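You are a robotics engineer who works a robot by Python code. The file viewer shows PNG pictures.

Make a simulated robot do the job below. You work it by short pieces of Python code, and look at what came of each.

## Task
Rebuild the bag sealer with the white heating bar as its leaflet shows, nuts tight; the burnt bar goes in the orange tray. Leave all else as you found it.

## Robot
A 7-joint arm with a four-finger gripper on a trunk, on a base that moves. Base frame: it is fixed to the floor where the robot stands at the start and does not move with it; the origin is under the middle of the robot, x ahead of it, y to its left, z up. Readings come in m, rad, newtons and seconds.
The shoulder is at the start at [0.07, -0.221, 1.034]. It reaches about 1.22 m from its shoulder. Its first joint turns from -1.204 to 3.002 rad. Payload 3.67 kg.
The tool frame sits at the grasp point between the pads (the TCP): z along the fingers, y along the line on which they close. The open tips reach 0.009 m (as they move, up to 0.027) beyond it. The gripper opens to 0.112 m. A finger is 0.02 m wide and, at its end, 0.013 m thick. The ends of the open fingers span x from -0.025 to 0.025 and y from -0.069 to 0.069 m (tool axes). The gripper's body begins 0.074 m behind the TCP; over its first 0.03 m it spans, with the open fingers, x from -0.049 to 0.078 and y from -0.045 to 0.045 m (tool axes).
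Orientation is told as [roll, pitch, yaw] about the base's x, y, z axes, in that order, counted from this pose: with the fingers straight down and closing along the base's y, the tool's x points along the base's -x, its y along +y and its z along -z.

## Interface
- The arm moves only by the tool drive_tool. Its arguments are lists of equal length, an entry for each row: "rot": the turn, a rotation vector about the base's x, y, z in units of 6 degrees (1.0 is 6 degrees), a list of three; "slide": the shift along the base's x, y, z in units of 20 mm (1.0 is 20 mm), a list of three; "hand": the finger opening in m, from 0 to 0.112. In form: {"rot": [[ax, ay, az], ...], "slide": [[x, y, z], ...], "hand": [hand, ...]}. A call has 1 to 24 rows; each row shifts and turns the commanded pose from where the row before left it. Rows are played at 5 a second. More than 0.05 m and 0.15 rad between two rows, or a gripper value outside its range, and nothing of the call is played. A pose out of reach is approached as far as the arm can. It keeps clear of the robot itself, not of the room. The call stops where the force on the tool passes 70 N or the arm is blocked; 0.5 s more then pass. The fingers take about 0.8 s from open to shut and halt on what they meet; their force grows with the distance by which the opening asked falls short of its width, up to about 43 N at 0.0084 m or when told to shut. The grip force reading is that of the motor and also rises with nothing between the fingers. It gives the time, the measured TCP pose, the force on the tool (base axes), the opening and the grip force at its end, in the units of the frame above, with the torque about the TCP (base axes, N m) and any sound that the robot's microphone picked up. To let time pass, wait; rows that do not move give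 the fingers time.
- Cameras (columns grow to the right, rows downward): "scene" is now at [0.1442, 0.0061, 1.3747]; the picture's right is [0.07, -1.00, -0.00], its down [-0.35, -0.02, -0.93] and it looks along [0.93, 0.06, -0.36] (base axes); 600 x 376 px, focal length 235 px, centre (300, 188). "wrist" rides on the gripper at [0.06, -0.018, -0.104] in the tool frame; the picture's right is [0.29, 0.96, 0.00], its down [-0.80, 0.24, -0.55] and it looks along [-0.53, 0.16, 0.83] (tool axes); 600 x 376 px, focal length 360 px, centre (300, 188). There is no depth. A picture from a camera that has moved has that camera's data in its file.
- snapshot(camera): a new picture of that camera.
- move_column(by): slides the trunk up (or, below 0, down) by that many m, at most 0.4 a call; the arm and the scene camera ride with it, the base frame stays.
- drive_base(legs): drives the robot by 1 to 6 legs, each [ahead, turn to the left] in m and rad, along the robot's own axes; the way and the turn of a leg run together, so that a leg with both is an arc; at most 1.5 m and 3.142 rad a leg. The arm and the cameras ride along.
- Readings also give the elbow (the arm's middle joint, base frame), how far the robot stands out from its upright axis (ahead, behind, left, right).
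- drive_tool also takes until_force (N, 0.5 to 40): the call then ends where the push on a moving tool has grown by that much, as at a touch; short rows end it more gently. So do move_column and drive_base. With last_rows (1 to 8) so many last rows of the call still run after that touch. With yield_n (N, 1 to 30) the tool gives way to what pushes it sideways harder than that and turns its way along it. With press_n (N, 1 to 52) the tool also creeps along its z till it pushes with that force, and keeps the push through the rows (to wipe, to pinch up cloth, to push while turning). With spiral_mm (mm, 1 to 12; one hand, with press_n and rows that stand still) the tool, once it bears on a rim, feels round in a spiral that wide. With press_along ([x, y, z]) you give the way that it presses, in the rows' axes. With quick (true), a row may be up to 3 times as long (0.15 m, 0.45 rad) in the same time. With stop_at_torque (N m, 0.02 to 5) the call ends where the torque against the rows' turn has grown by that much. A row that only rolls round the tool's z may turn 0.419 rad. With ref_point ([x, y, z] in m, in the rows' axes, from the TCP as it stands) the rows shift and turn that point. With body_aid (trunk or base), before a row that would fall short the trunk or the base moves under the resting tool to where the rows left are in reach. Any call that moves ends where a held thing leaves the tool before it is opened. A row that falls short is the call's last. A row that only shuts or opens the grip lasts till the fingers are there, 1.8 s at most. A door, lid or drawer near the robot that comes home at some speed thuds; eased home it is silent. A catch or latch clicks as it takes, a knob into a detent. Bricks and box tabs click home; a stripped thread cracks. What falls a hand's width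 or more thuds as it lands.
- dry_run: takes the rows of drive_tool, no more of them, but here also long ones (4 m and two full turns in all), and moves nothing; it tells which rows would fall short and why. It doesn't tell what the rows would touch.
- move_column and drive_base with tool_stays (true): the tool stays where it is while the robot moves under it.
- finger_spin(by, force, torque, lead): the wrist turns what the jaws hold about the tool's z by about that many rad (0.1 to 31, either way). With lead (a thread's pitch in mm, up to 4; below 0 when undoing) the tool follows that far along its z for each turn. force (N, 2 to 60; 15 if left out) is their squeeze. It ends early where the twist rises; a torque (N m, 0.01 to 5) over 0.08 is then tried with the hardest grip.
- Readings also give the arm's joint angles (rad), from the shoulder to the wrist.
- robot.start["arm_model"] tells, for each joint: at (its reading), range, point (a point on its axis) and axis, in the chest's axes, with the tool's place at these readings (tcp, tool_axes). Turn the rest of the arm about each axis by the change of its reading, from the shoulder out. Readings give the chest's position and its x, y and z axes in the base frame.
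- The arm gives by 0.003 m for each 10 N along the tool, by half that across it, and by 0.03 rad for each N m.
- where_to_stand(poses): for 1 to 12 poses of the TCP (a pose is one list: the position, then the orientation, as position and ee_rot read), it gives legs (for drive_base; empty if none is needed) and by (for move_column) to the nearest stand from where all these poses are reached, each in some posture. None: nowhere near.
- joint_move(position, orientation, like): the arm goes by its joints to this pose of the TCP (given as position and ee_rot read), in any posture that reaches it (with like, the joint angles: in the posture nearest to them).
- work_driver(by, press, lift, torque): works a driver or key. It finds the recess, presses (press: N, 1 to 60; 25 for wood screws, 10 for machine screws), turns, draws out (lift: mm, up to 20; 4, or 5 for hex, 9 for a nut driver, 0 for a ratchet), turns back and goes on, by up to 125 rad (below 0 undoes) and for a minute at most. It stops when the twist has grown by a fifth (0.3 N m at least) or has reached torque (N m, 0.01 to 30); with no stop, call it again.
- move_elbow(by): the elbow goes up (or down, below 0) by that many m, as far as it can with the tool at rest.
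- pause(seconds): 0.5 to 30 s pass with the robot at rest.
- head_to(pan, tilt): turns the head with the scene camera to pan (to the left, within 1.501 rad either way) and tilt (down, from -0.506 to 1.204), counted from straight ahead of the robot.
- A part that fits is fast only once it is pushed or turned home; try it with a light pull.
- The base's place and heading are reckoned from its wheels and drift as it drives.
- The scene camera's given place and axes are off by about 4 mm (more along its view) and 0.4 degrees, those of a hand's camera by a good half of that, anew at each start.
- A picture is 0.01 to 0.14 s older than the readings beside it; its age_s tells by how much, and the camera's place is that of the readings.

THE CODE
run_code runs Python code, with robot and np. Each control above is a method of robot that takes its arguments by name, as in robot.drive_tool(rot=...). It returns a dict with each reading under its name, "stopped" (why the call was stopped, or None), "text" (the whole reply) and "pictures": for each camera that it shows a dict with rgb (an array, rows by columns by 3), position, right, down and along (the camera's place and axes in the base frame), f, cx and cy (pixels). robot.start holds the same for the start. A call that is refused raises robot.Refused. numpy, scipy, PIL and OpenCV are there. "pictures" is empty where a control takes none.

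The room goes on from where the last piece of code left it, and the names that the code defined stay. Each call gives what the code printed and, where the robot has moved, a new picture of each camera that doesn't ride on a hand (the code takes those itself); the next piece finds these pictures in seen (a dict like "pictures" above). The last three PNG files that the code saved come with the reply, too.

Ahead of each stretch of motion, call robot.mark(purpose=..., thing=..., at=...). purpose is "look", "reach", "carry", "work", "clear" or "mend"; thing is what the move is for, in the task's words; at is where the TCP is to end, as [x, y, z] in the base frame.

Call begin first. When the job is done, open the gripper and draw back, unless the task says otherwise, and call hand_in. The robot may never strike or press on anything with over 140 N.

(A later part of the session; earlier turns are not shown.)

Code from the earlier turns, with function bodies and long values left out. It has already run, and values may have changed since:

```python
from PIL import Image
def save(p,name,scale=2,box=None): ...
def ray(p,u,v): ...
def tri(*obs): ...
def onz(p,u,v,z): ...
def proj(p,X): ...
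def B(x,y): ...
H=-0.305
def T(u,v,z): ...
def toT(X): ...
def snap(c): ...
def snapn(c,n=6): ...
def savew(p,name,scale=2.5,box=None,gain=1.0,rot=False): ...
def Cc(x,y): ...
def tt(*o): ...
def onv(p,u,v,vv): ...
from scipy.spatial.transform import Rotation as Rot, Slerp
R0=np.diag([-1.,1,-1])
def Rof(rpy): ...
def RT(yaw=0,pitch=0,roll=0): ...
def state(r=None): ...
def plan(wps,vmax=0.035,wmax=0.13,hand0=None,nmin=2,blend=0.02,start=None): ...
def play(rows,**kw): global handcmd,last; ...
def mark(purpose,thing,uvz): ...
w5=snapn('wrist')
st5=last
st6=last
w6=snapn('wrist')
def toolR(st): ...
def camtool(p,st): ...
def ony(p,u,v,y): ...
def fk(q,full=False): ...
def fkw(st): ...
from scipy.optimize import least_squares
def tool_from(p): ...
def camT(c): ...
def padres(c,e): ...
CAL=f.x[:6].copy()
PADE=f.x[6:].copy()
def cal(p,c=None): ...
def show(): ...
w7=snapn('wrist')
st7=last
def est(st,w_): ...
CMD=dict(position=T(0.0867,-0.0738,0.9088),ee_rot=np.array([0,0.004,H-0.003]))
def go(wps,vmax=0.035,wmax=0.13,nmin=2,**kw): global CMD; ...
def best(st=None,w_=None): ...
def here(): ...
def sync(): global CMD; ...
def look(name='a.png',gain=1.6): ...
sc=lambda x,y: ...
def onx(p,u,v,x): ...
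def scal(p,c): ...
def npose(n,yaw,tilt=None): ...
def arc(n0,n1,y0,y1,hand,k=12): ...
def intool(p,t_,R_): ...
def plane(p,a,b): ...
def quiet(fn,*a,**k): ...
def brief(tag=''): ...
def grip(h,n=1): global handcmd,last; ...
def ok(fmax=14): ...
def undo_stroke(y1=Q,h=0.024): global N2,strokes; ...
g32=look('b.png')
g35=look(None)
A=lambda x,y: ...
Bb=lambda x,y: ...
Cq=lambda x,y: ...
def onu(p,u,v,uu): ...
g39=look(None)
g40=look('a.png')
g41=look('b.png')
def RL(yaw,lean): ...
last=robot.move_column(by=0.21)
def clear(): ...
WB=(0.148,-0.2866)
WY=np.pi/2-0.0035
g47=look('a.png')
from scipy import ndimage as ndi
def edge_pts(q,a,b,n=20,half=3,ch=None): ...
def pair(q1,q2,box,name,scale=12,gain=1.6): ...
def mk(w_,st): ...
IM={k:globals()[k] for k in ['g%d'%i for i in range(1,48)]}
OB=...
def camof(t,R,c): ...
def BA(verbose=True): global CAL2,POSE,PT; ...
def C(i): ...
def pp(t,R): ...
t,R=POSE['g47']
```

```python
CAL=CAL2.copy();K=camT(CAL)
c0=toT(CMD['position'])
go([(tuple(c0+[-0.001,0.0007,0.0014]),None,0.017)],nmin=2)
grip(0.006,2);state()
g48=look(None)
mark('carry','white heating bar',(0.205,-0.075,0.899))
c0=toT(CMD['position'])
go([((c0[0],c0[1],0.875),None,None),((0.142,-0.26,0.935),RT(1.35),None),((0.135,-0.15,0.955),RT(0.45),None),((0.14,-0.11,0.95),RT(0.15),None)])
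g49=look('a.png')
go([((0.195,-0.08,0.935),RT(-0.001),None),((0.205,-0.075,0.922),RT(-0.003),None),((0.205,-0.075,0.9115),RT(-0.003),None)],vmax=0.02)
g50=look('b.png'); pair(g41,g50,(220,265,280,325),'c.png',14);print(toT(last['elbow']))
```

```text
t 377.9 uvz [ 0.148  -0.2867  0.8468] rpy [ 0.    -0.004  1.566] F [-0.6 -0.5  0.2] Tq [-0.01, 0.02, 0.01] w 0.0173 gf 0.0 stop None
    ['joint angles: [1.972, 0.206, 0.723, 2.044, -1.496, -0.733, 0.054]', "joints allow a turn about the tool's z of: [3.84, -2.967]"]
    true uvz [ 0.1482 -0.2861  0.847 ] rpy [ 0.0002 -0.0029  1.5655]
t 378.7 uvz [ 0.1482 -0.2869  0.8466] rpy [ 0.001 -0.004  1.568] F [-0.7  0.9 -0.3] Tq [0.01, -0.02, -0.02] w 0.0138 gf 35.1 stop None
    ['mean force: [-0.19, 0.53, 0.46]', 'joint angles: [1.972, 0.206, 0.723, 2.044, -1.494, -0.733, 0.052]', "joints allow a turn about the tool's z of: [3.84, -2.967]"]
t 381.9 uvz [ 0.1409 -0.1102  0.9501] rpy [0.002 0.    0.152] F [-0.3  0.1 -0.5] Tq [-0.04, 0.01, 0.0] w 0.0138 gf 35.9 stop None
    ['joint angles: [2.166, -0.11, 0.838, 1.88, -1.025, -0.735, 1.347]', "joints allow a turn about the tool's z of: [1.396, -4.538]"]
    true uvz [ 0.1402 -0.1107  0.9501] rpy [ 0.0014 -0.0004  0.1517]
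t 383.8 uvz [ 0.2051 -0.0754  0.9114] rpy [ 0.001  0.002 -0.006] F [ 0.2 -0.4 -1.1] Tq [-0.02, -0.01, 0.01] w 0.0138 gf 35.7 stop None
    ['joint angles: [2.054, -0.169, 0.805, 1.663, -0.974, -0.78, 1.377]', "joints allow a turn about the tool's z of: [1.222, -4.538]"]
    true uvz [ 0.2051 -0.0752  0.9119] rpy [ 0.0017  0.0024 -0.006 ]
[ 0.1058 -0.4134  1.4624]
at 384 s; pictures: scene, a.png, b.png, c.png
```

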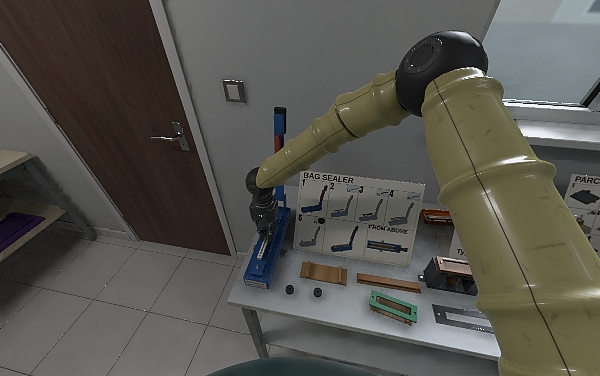

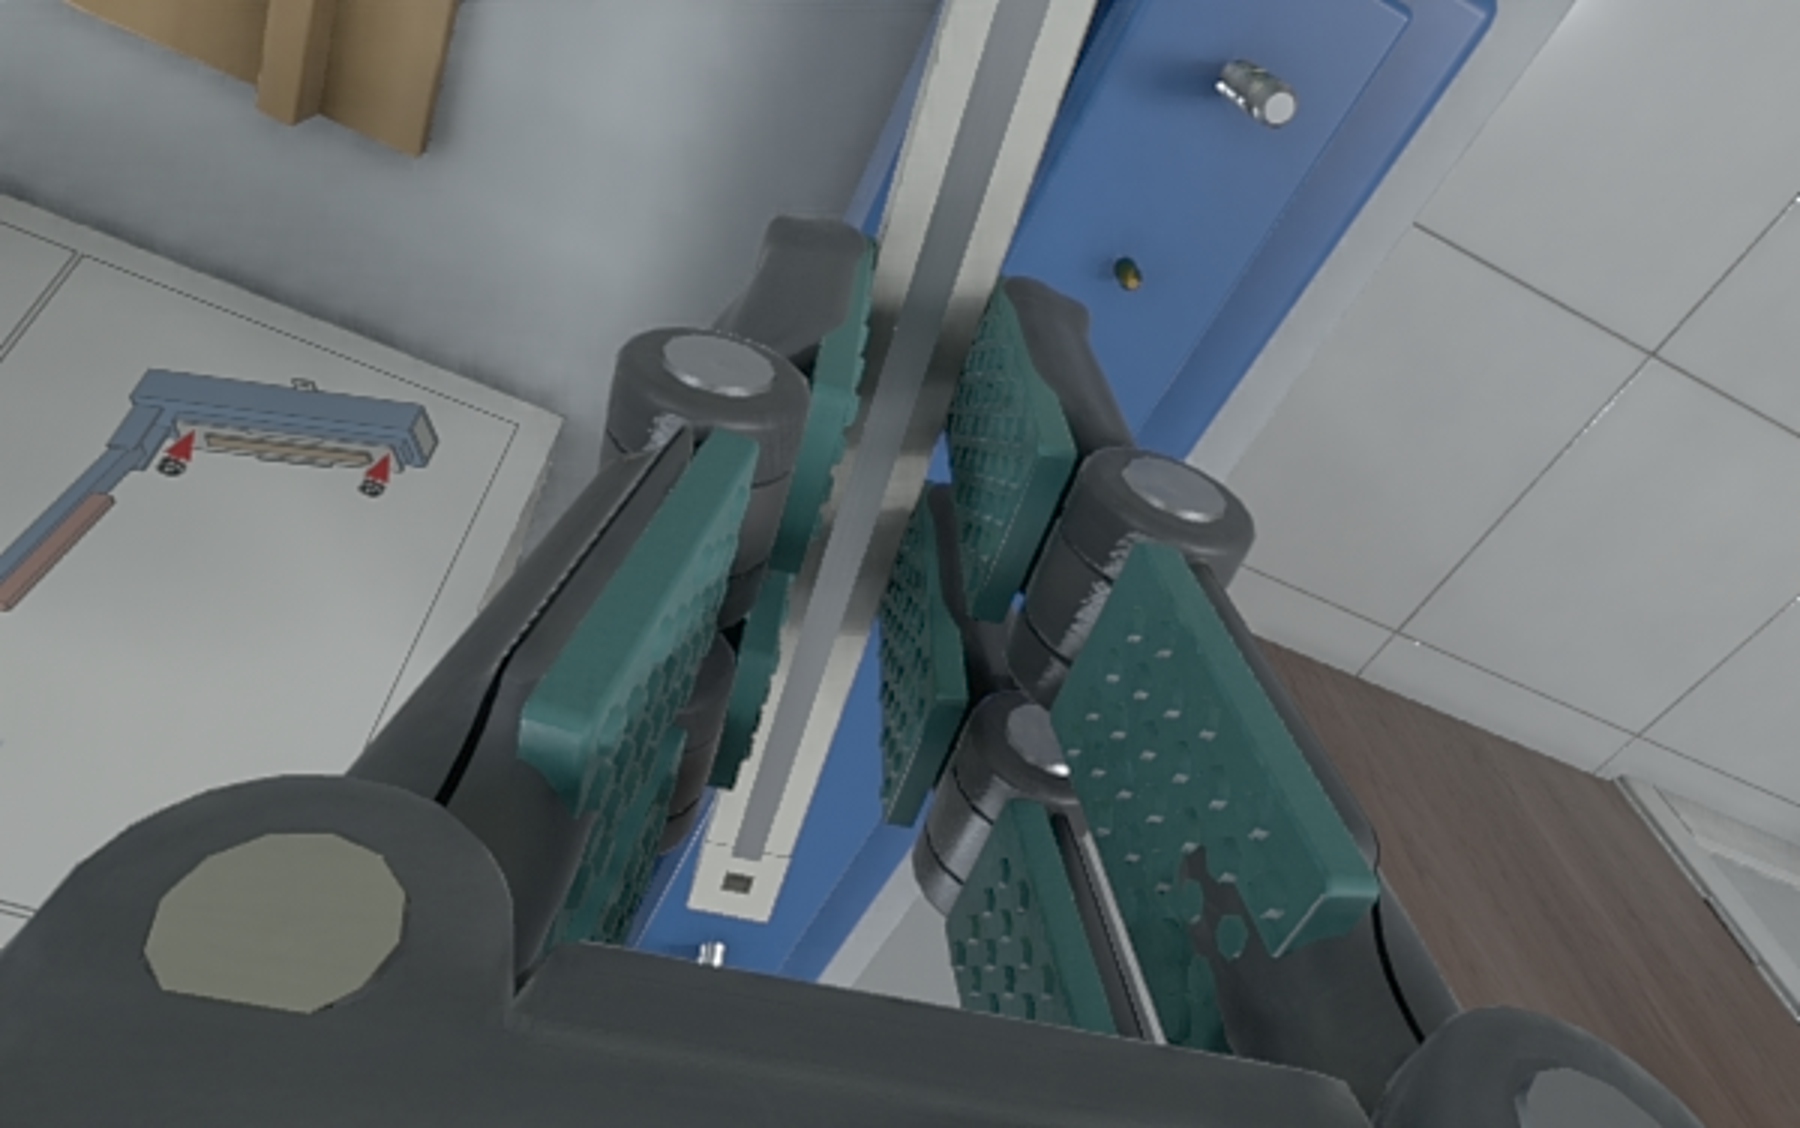

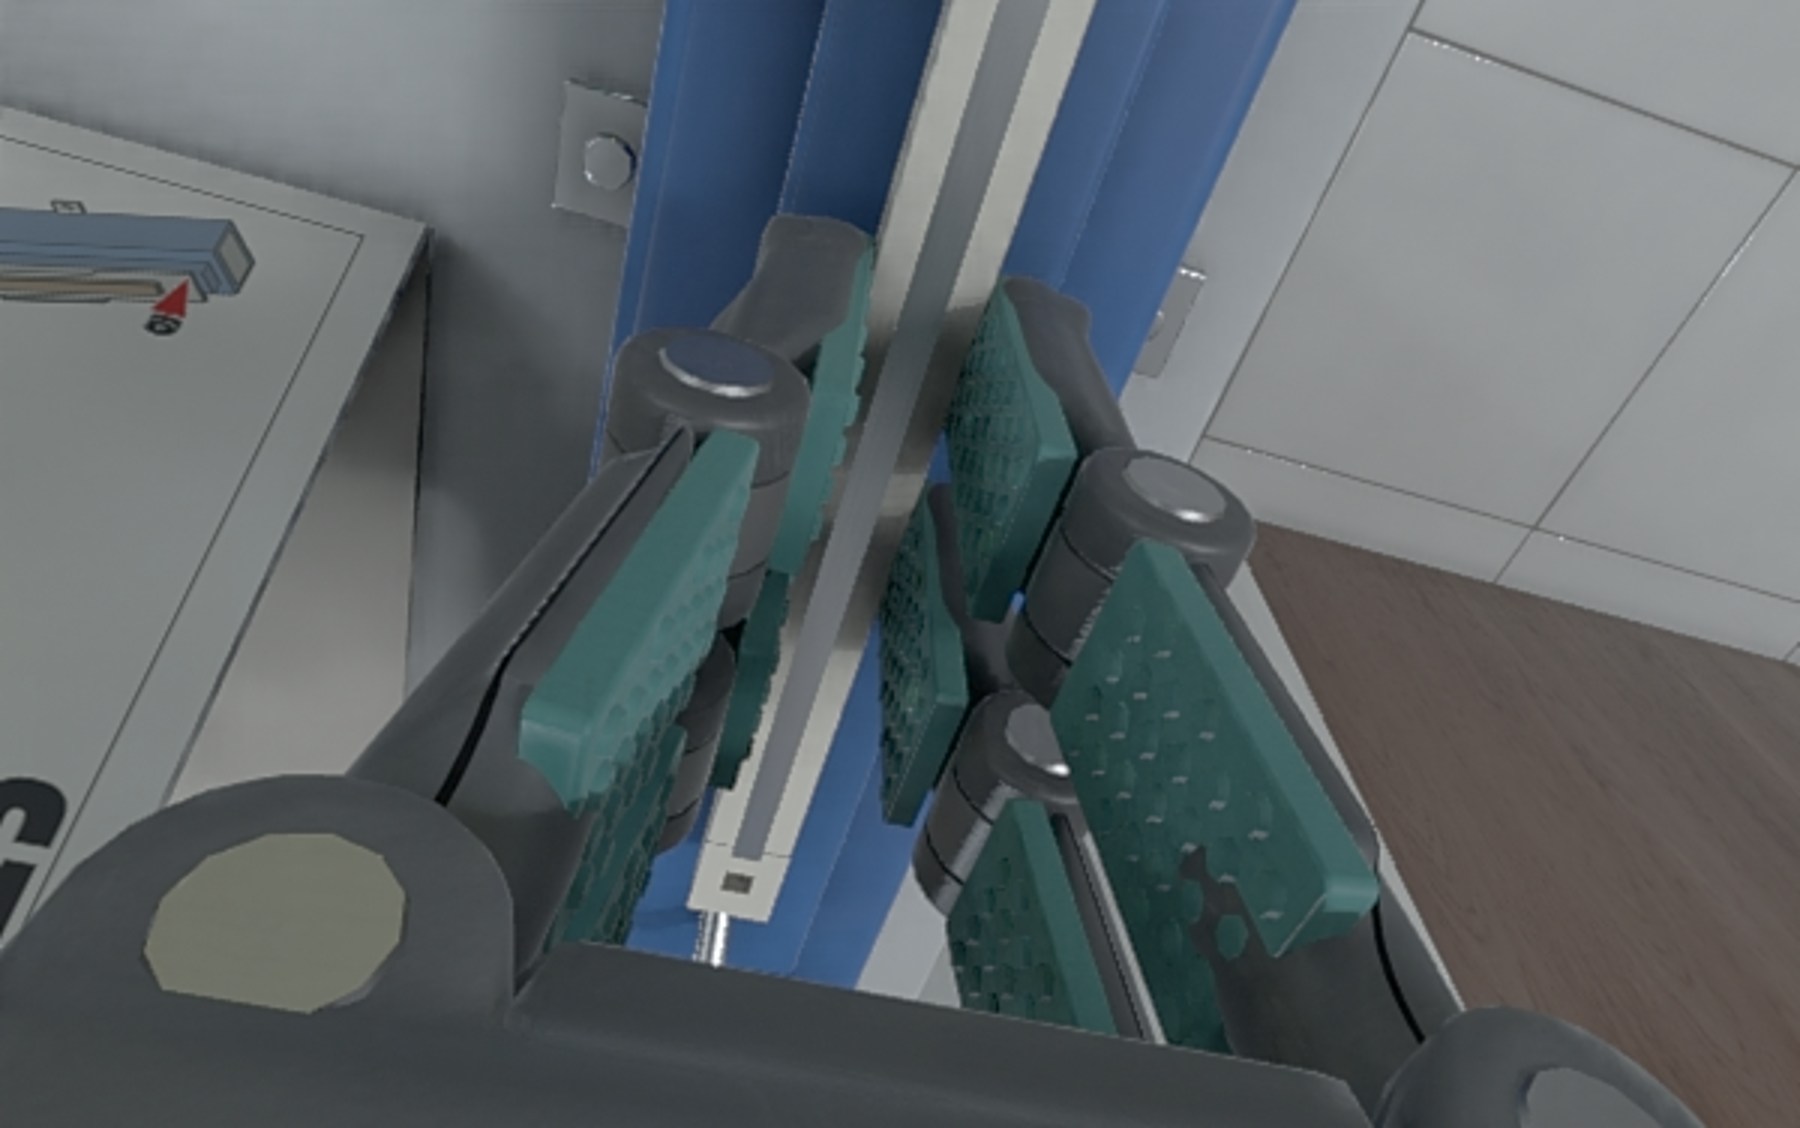

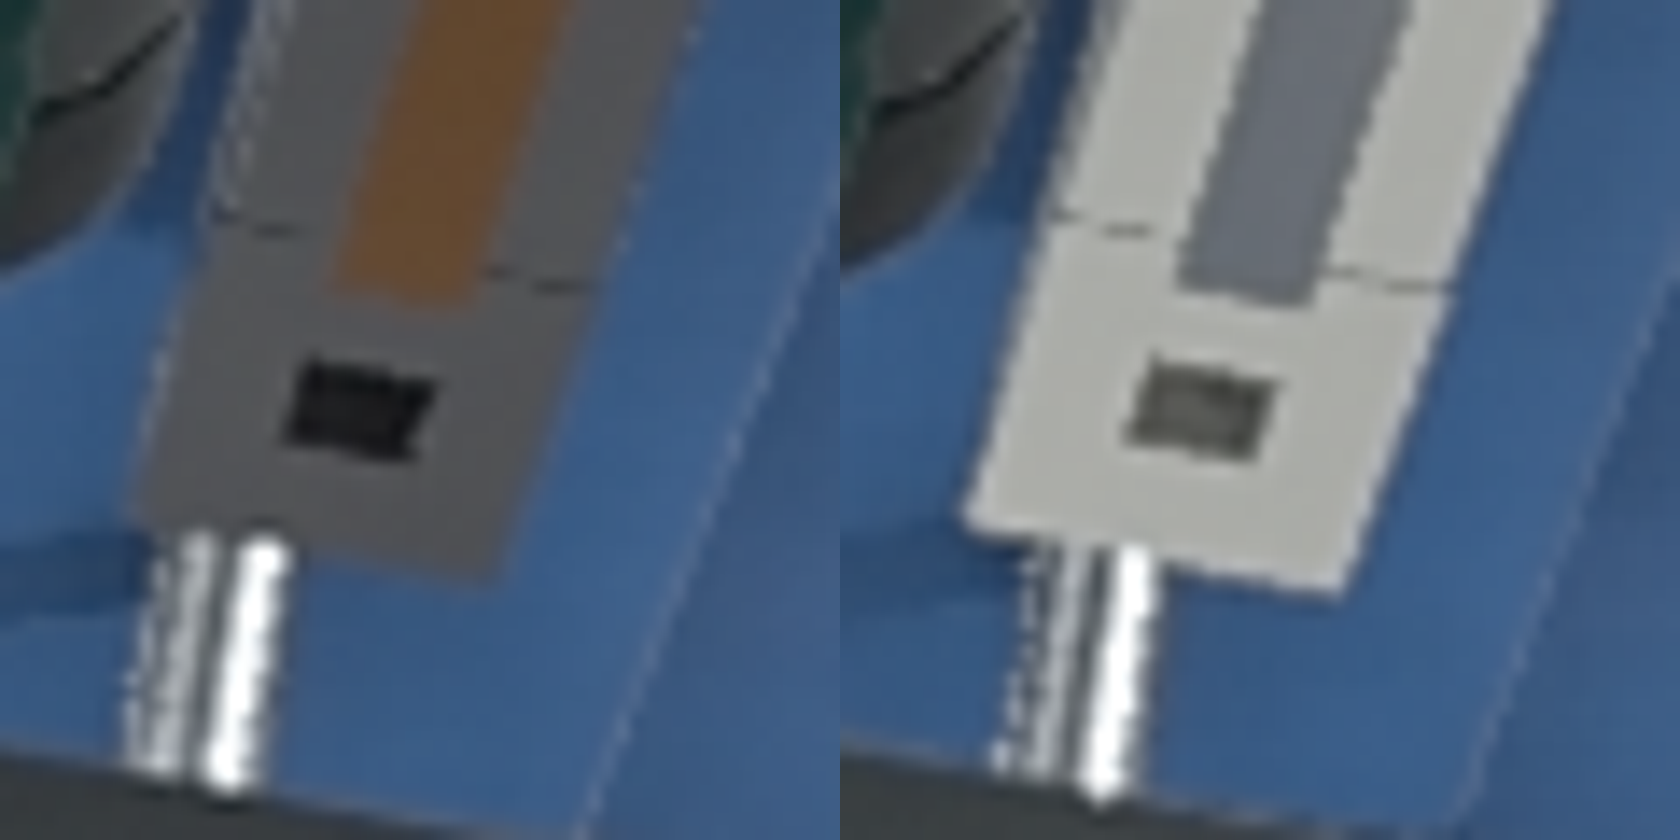

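```python
def addobs(i,**k):
    IM[i]=globals()[i]
    for n,v in k.items(): OB.setdefault(n,{})[i]=v
addobs('g50',screw=(608,161),leaf=(362,236),tile1=(1796,169),tile2=(1408,30),tile3=(1536,527),tabL=(1206,272),tabR=(568,80))
addobs('g49',studF=(1278,107),leaf=(519,425),tile1=(1653,354),tile3=(1638,737),pinF=(1131,283)); OB['pinF']['g37']=(986,274)
BA()
for i in('g39','g40','g41','g50'): print(i,*pp(*POSE[i]))
for i,uv in(('g50',(236.8,320)),('g41',(233.9,320)),('g39',(234.3,318.5)),('g38',(710/3,905/3)),('g40',(703/3,958/3))): print(i,'stud',onu(C(i),*uv,0.3252))
for i,a,b in(('g50',(1300,4),(1140,370)),('g41',(1300,4),(1140,370)),('g40',(1333,4),(1150,390)),('g38',(1270,4),(1145,285))):
    e=edge_pts(IM[i],np.array(a)/3,np.array(b)/3,half=4);P=np.array([toT(onz(C(i),*x,0.853)) for x in e]);print(i,'edge',np.polyfit(P[:,0]-0.205,P[:,1],1))
K2=camT(CAL2);print(onz(K2,737/3,883/3,0.0201),onz(K2,1024/3,0,0.0195))
```

```text
cal [ 3.0967  1.5628  1.4173 -4.7705 -0.6171  0.2623] rms px 5.140055290125983 pose sd [0.3168 0.3278 0.3046 0.7413 0.6273 0.4858]
wA [ 0.148  -0.2001  0.8265] [0.2156 0.2664 0.6436]
wB [ 0.1475 -0.3734  0.8269] [0.4073 0.4434 0.8048]
nut1 [ 0.0645 -0.184   0.8157] [0.3819 0.5243 0.8105]
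nut2 [ 0.0726 -0.2752  0.8155] [0.3715 0.3705 0.7201]
bR [ 0.292  -0.0751  0.8784] [3.9757 0.7794 3.6006]
screw [ 0.2047 -0.1287  0.8027] [0.398  0.3164 1.2465]
studF [ 0.0852 -0.0745  0.8903] [0.3009 0.2384 0.8616]
leaf [ 0.2292 -0.1698  0.8098] [0.2902 0.308  0.8605]
tile1 [ 0.1438  0.7752 -0.0053] [ 3.6307  8.3216 10.5464]
tile2 [ 0.1432  0.3752 -0.0153] [ 2.5328  4.9769 11.4849]
tile3 [0.5436 0.767  0.0051] [ 9.8263 11.0131 16.1977]
nutR [ 0.325  -0.0753  0.8931] [0.533  0.3215 0.8213]
rackFL [ 0.118  -0.2059  0.8027] [0.2335 0.2739 0.6676]
rackFR [ 0.1184 -0.3663  0.8045] [0.3838 0.4305 0.7936]
frFL [ 0.0715 -0.0476  0.8789] [0.2768 0.3075 0.8061]
frRR [ 0.3402 -0.1026  0.8746] [1.318  0.6193 1.6559]
tabL [ 0.1929 -0.0115  0.8032] [0.6474 0.4691 1.6253]
tabR [ 0.1932 -0.138   0.8006] [0.3366 0.3163 1.1748]
pinF [ 0.1193 -0.074   0.8741] [0.8912 0.5455 2.6669]
[('studF', 'g20', [1.4, 0.7]), ('tile3', 'g49', [-79.1, -34.2]), ('rackFL', 'g2', [0.2, 1.2])]
g39 [ 0.2054 -0.0744  0.899 ] [-0.0016 -0.0052 -0.001 ]
g40 [ 0.2055 -0.0743  0.899 ] [-0.0017 -0.006  -0.0012]
g41 [ 0.2048 -0.074   0.9097] [-0.0018 -0.005  -0.0012]
g50 [ 0.2052 -0.0752  0.9116] [ 0.0028  0.0032 -0.0062]
g50 stud [ 0.3252 -0.075   0.882 ]
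g41 stud [ 0.3252 -0.0749  0.8813]
g39 stud [ 0.3252 -0.0753  0.87  ]
g38 stud [ 0.3252 -0.075   0.8799]
g40 stud [ 0.3252 -0.0751  0.8707]
g50 edge [-0.0046 -0.0349]
g41 edge [-0.0057 -0.0348]
g40 edge [-0.0035 -0.035 ]
g38 edge [-0.0049 -0.0346]
[-0.0856 -0.0001  0.0201] [ 0.0542 -0.0002  0.0195]
at 384 s; pictures: none, as the robot has not moved
```

```python
del OB['tile3']['g49']
c0=toT(CMD['position']); b=c0[:2]+[0.0006,0.0004]
go([((*b,0.9102),RT(-0.002,-0.003),None),((*b,0.896),None,None)],vmax=0.0012,until_force=5)
g51=look('b.png'); pair(g40,g51,(220,265,280,325),'c.png',14)
```

```text
t 387.4 uvz [ 0.2065 -0.0753  0.8987] rpy [-0.005 -0.001 -0.005] F [-0.1 -0.3  0.8] Tq [-0.04, -0.11, 0.02] w 0.0138 gf 35.0 stop stopped in row 16: the force on the tool changed by as much as was asked; the commanded pose now lies on the row's line, as far along as the tool got
    ['joint angles: [2.044, -0.185, 0.785, 1.655, -0.977, -0.766, 1.379]', "joints allow a turn about the tool's z of: [1.222, -4.538]", "stopped in row 16: the force on the tool changed by as much as was asked; the commanded pose now lies on the row's line, as far along as the tool got"]
    true uvz [ 0.2061 -0.0753  0.8989] rpy [-0.0055 -0.0018 -0.0049]
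at 387 s; pictures: scene, b.png, c.png
```

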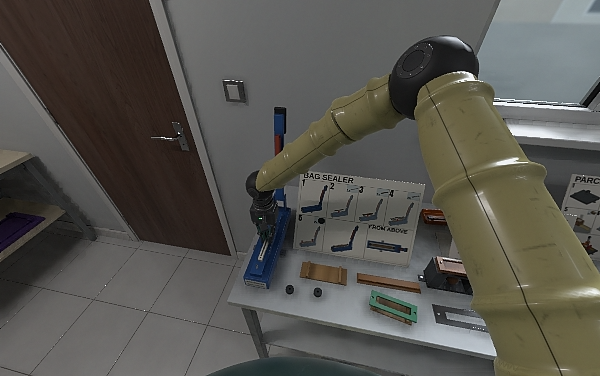

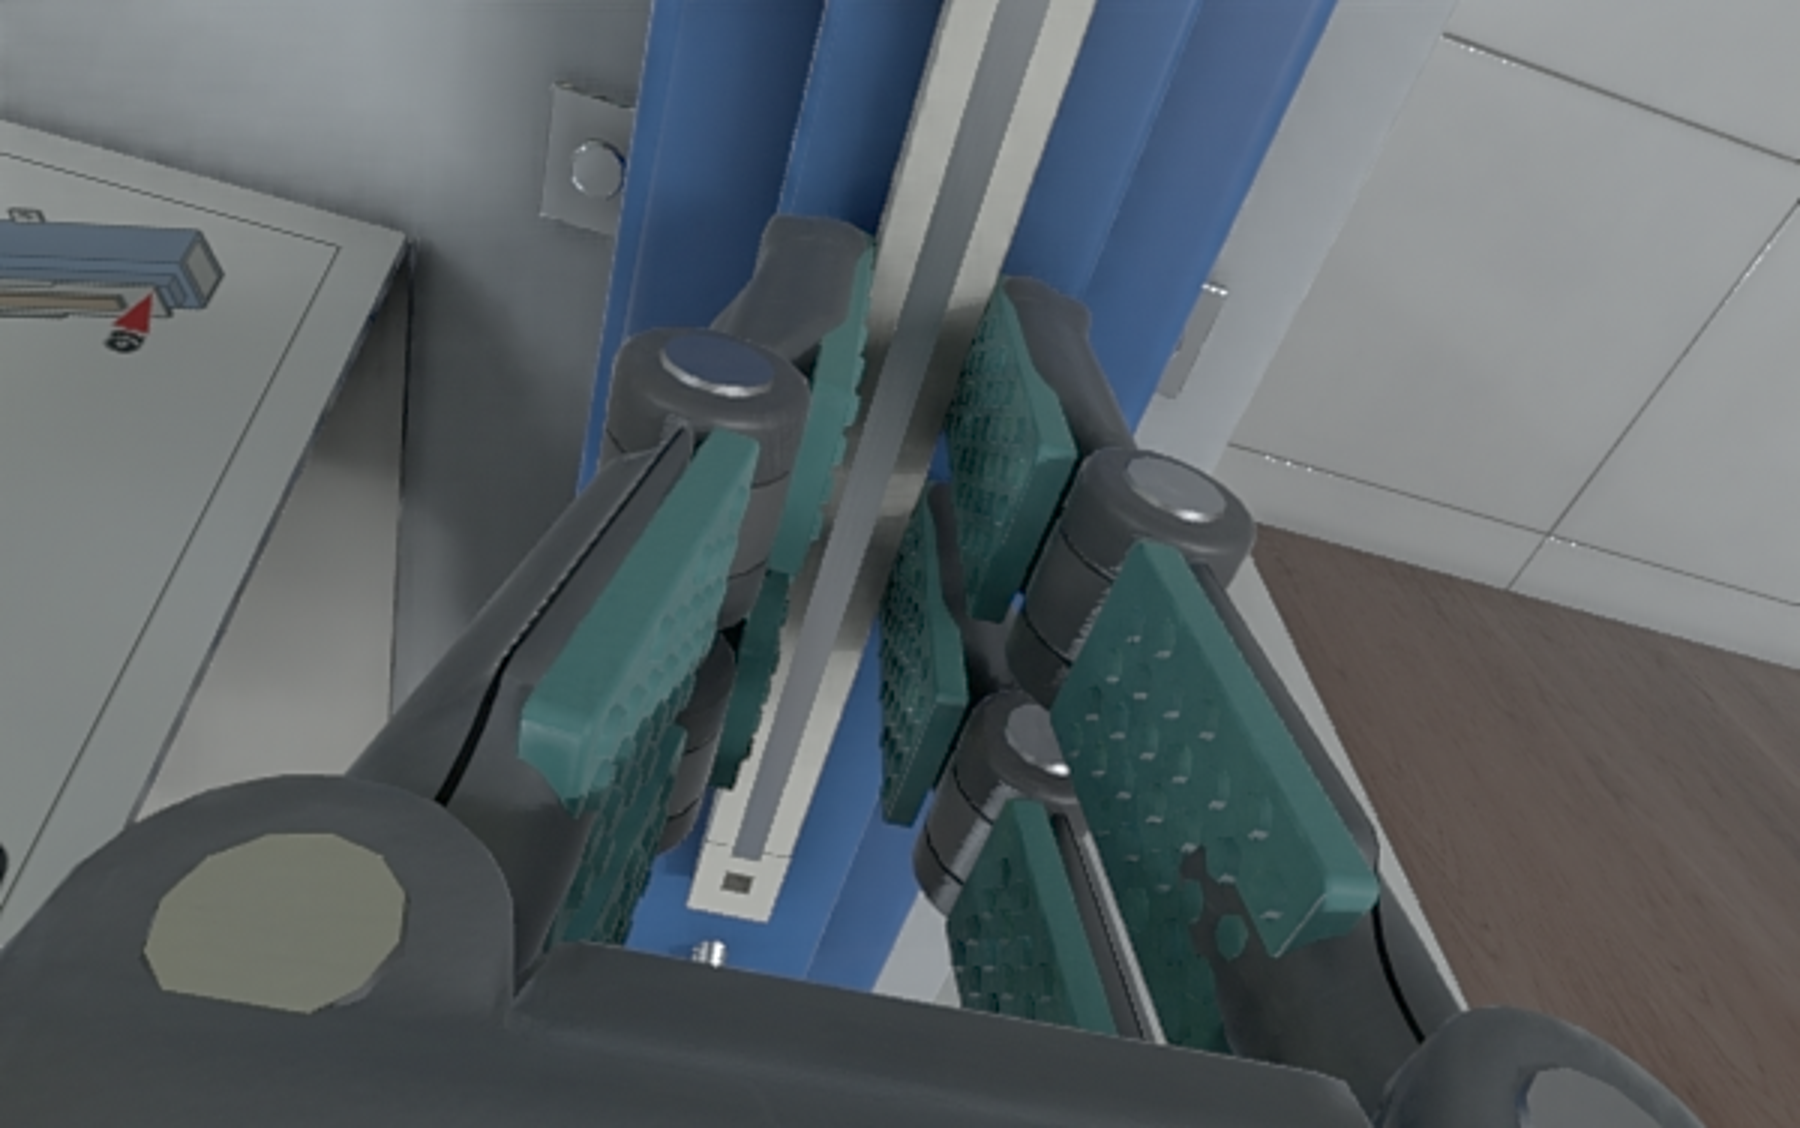

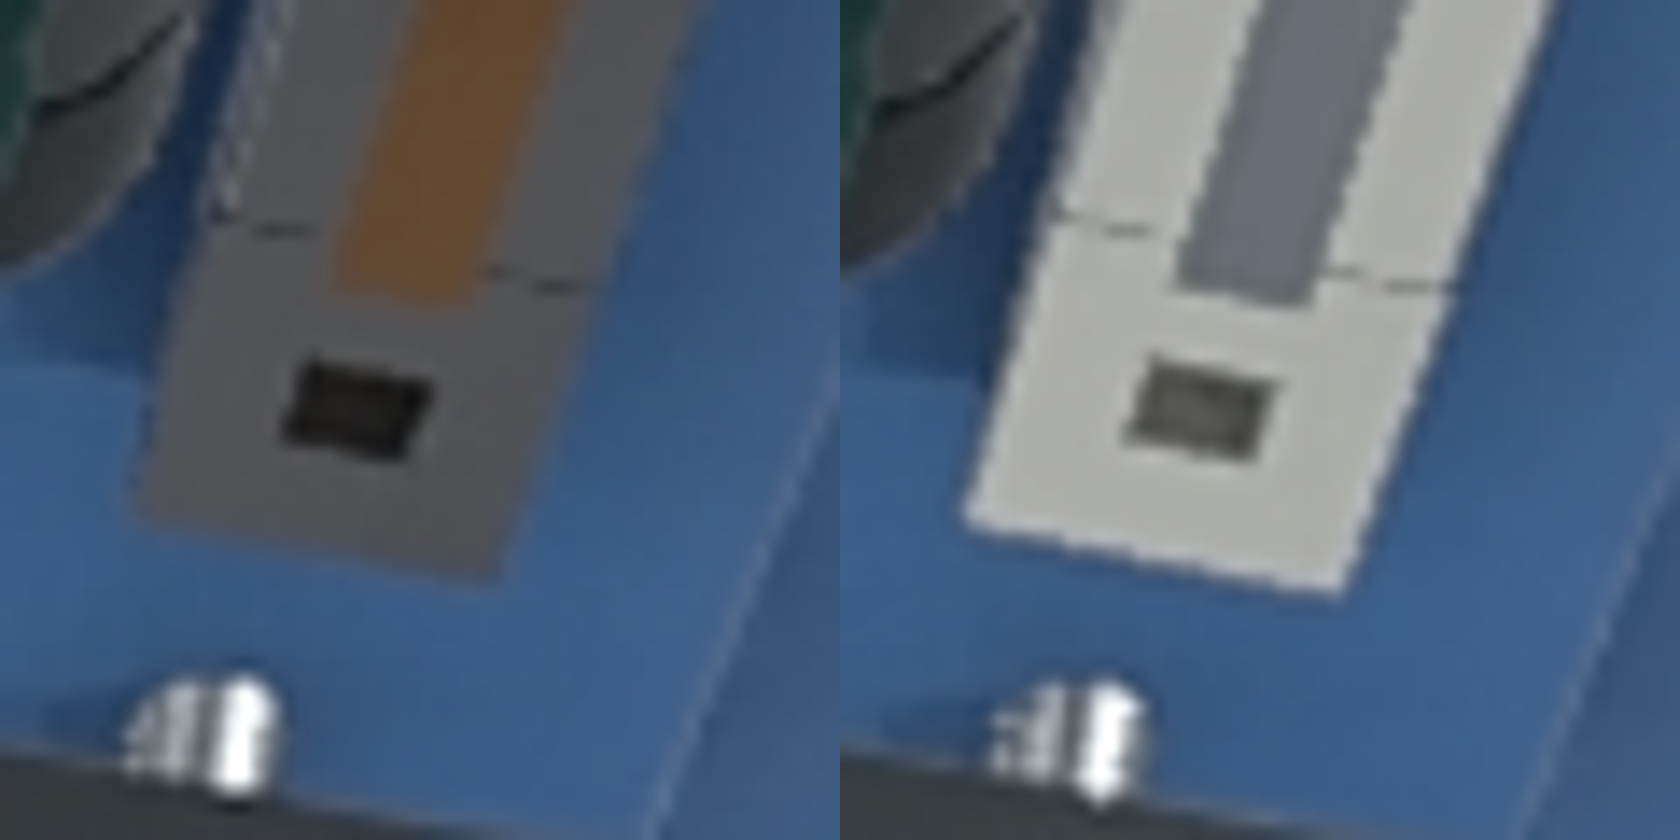

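```python
mark('clear','white heating bar',(0.2,-0.077,0.93))
grip(0.026)
go([((0.2055,-0.0753,0.925),RT(-0.003),0.04),((0.135,-0.095,0.955),RT(0.1),0.05)])
g52=look('a.png')
mark('reach','brown cover',(0.1548,-0.5024,0.8308))
go([((0.135,-0.3,0.945),RT(1.0),0.045),((0.152,-0.48,0.90),RT(1.55),0.04),((0.1548,-0.5024,0.862),RT(1.572),0.036),((0.1548,-0.5024,0.8312),RT(1.572),0.034)],vmax=0.035)
g53=look('b.png');pair(g35,g53,(200,270,290,325),'c.png',10)
```

```text
t 389.9 uvz [ 0.1346 -0.0963  0.9538] rpy [0.005 0.006 0.103] F [ 0.6 -0.1  0. ] Tq [0.01, 0.03, 0.02] w 0.0504 gf 0.0 stop None
    ['joint angles: [2.178, -0.136, 0.843, 1.864, -0.984, -0.731, 1.382]', "joints allow a turn about the tool's z of: [1.222, -4.538]"]
    true uvz [ 0.1349 -0.0961  0.9539] rpy [0.0051 0.0045 0.1026]
t 393.7 uvz [ 0.1562 -0.5047  0.8314] rpy [0.003 0.    1.575] F [ 0.1 -0.8  0.3] Tq [0.01, 0.01, 0.0] w 0.034 gf 0.1 stop None
    ['joint angles: [2.051, 0.564, 0.487, 2.135, -1.607, -0.688, -0.227]', "joints allow a turn about the tool's z of: [3.142, -2.793]"]
    true uvz [ 0.1557 -0.5041  0.8311] rpy [0.0036 0.0006 1.5753]
at 394 s; pictures: scene, a.png, b.png, c.png
```

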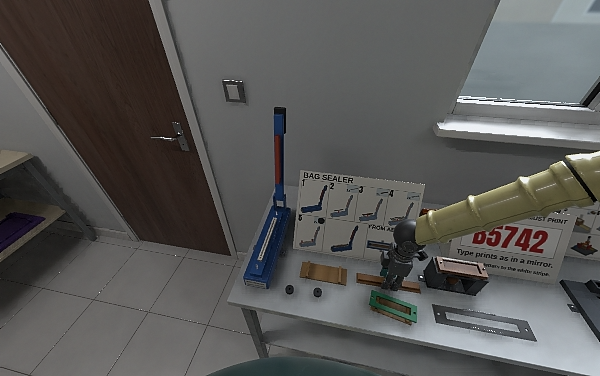

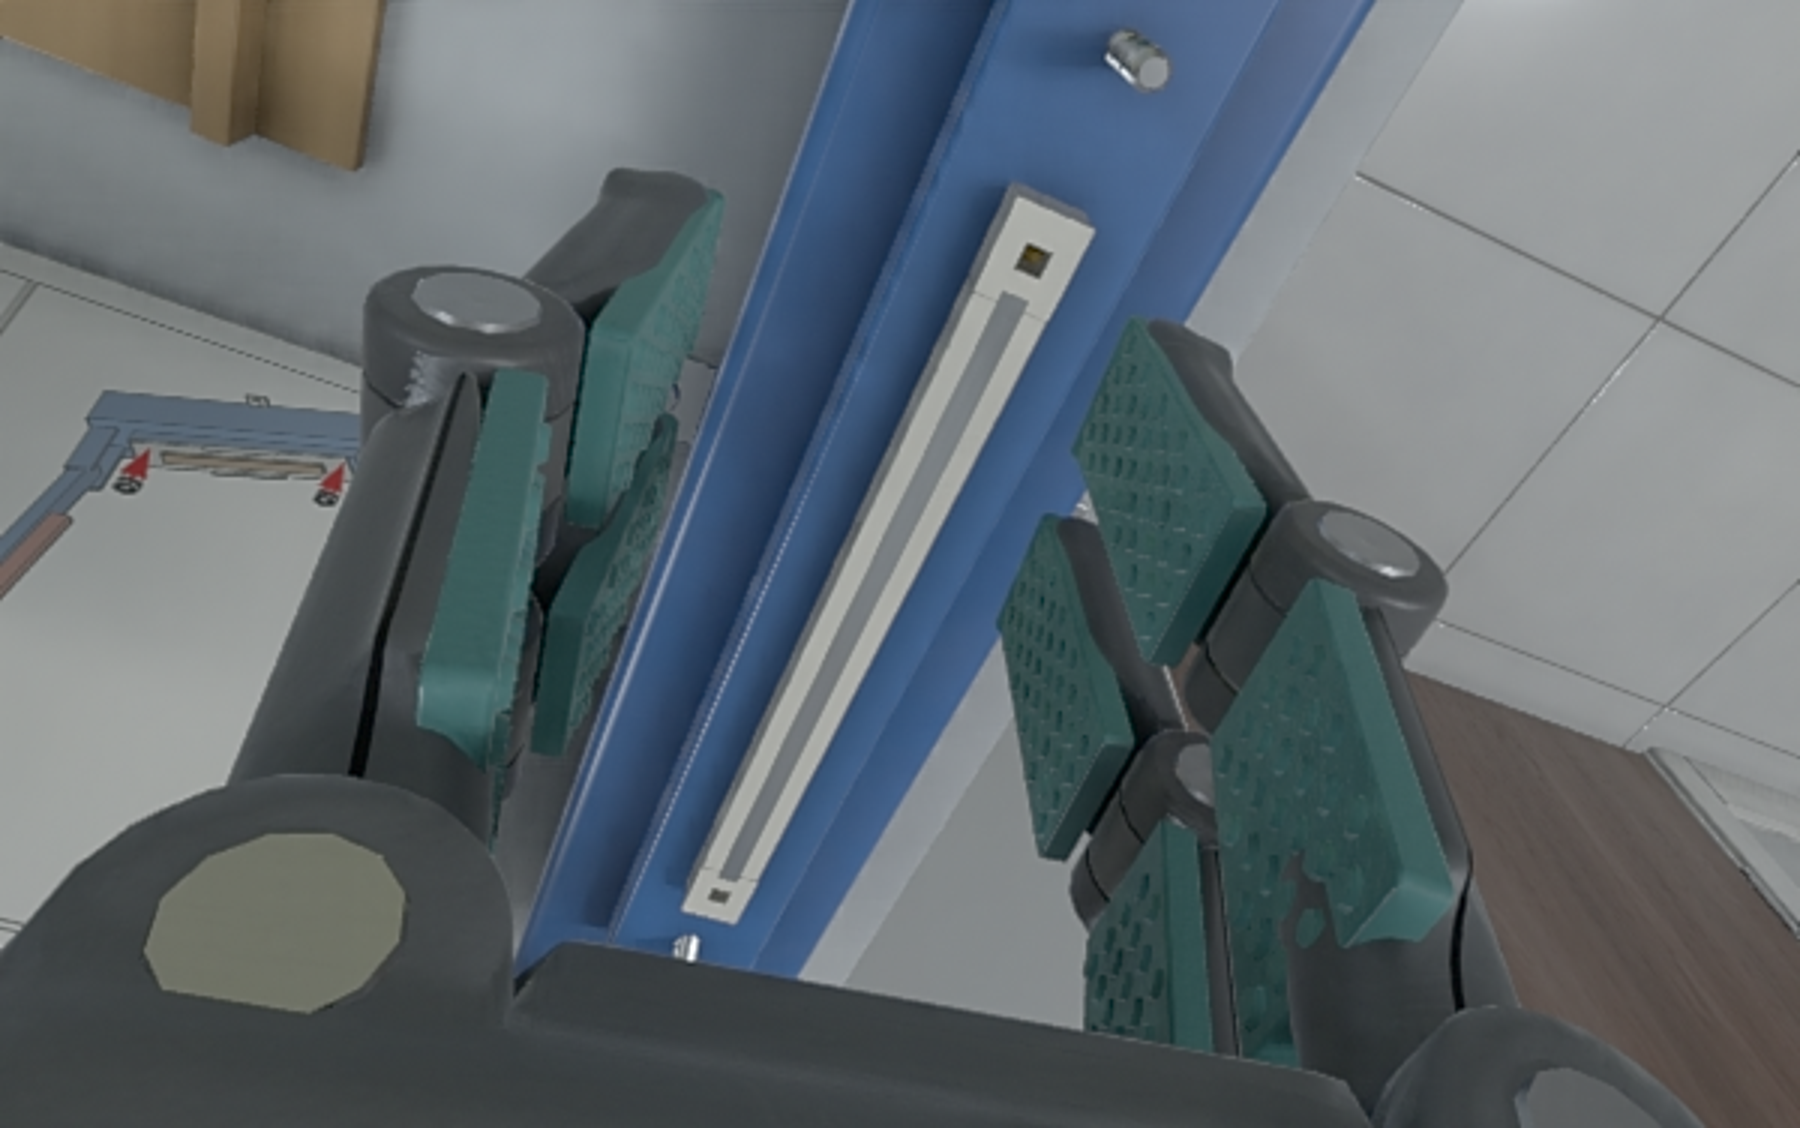

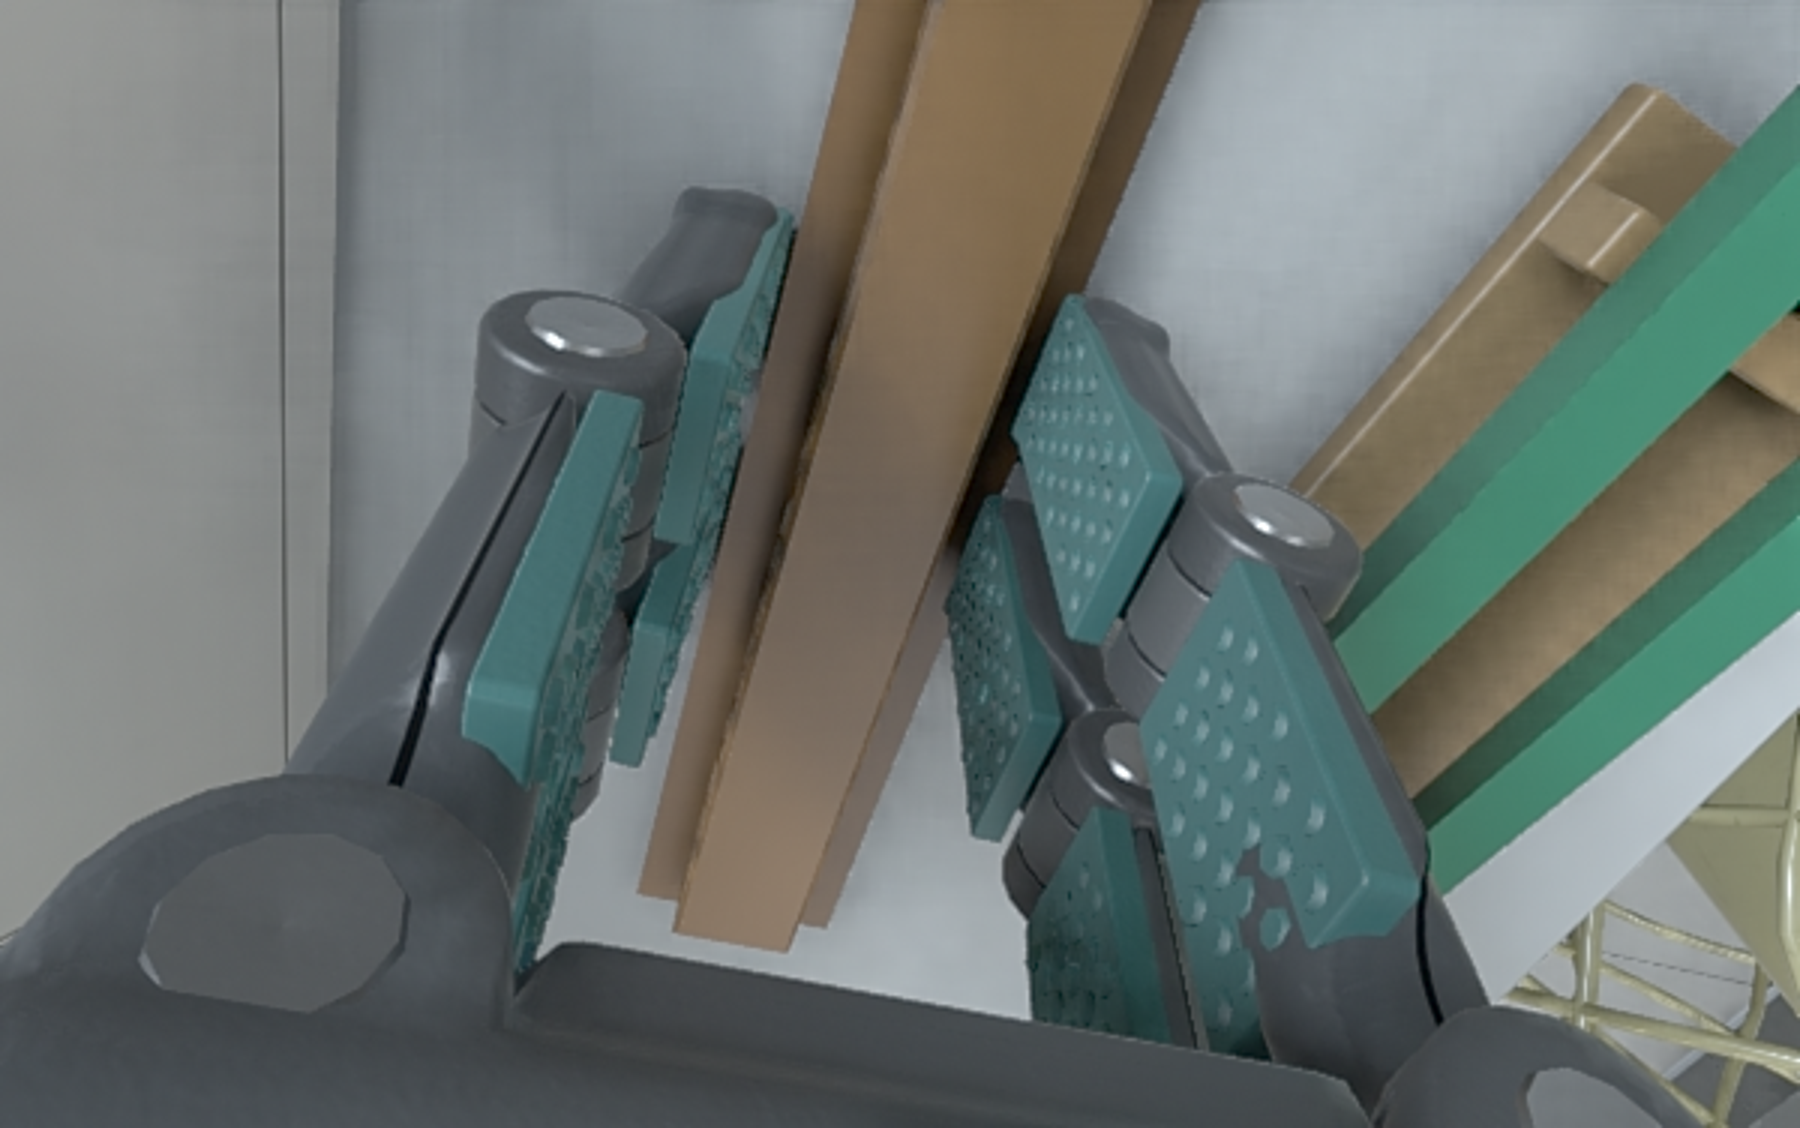

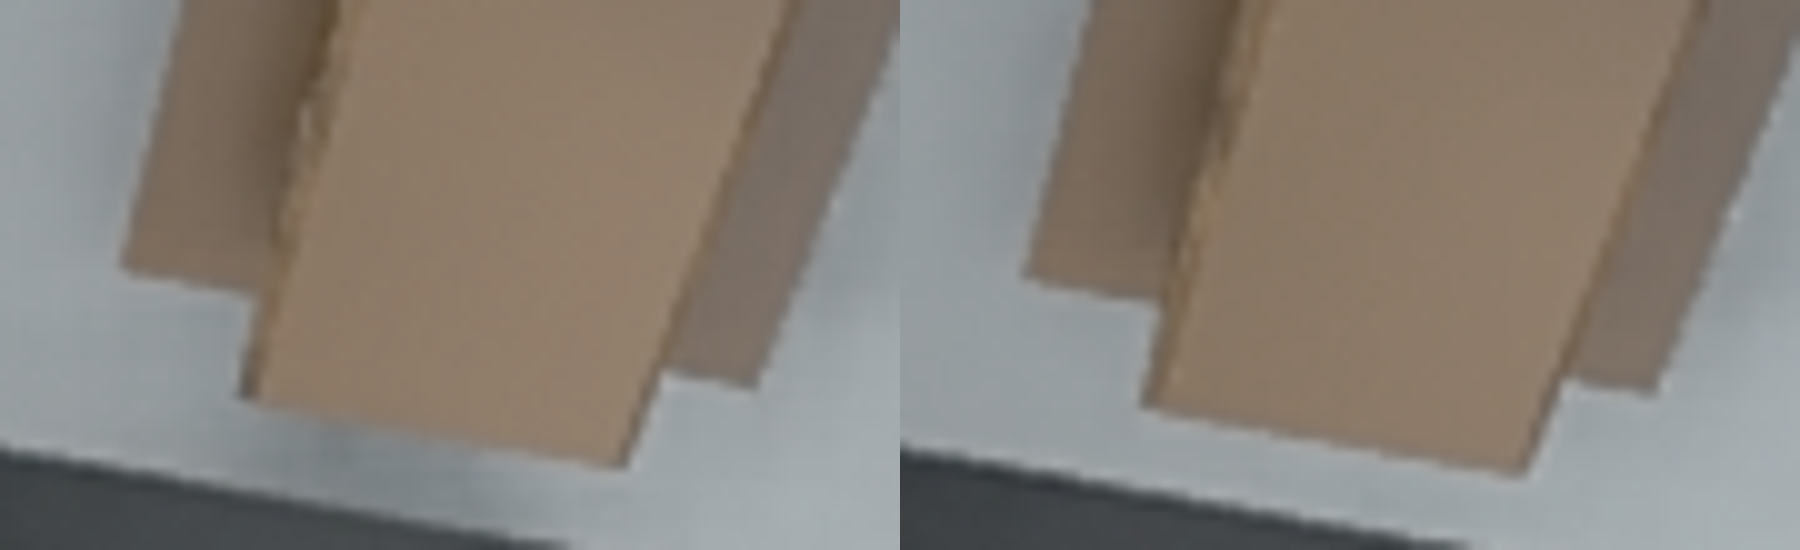

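```python
c0=toT(CMD['position'])
go([(tuple(c0+[-0.001,0.0013,0]),None,0.024)],nmin=2)
grip(0.014,2);state()
g54=look(None)
mark('carry','brown cover',(0.205,-0.075,0.90))
c0=toT(CMD['position'])
go([((c0[0],c0[1],0.87),None,None),((0.15,-0.47,0.905),RT(1.55),None),((0.14,-0.35,0.94),RT(1.2),None),((0.145,-0.13,0.955),RT(0.25),None),((0.198,-0.08,0.94),RT(-0.002),None),((0.205,-0.075,0.928),RT(-0.003,0.002),None)],vmax=0.04)
go([((0.205,-0.075,0.9135),RT(-0.003,0.002),None)],vmax=0.01)
g55=look('b.png');pair(g32,g55,(200,270,290,330),'c.png',10)
```

```text
t 394.4 uvz [ 0.1543 -0.5015  0.8307] rpy [ 0.003 -0.001  1.575] F [-0.2  1.   0.3] Tq [-0.04, -0.03, 0.02] w 0.024 gf 0.0 stop None
    ['joint angles: [2.051, 0.564, 0.487, 2.136, -1.609, -0.686, -0.223]', "joints allow a turn about the tool's z of: [3.142, -2.793]"]
    true uvz [ 0.1545 -0.5025  0.8307] rpy [ 0.0038 -0.0014  1.5746]
t 395.2 uvz [ 0.1545 -0.5009  0.831 ] rpy [ 0.005 -0.001  1.575] F [0.4 0.5 2.1] Tq [-0.17, 0.06, -0.02] w 0.0212 gf 34.0 stop None
    ['mean force: [-0.16, -0.1, 0.45]', 'joint angles: [2.051, 0.562, 0.489, 2.136, -1.606, -0.686, -0.225]', "joints allow a turn about the tool's z of: [3.142, -2.793]"]
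t 399.1 uvz [ 0.2067 -0.075   0.9304] rpy [0.002 0.006 0.002] F [0.1 0.3 0.1] Tq [-0.01, 0.02, 0.03] w 0.0212 gf 33.9 stop None
    ['joint angles: [2.075, -0.161, 0.817, 1.67, -0.951, -0.794, 1.356]', "joints allow a turn about the tool's z of: [1.222, -4.538]"]
    true uvz [ 0.2057 -0.0747  0.9292] rpy [0.0022 0.0058 0.001 ]
t 400.2 uvz [ 0.205  -0.0749  0.9131] rpy [0.002 0.006 0.003] F [ 0.1  0.3 -0.8] Tq [-0.02, -0.01, 0.01] w 0.0212 gf 33.7 stop None
    ['joint angles: [2.059, -0.173, 0.799, 1.663, -0.958, -0.775, 1.356]', "joints allow a turn about the tool's z of: [1.222, -4.538]"]
    true uvz [ 0.2054 -0.0752  0.9131] rpy [0.0021 0.0055 0.0031]
at 400 s; pictures: scene, b.png, c.png
```

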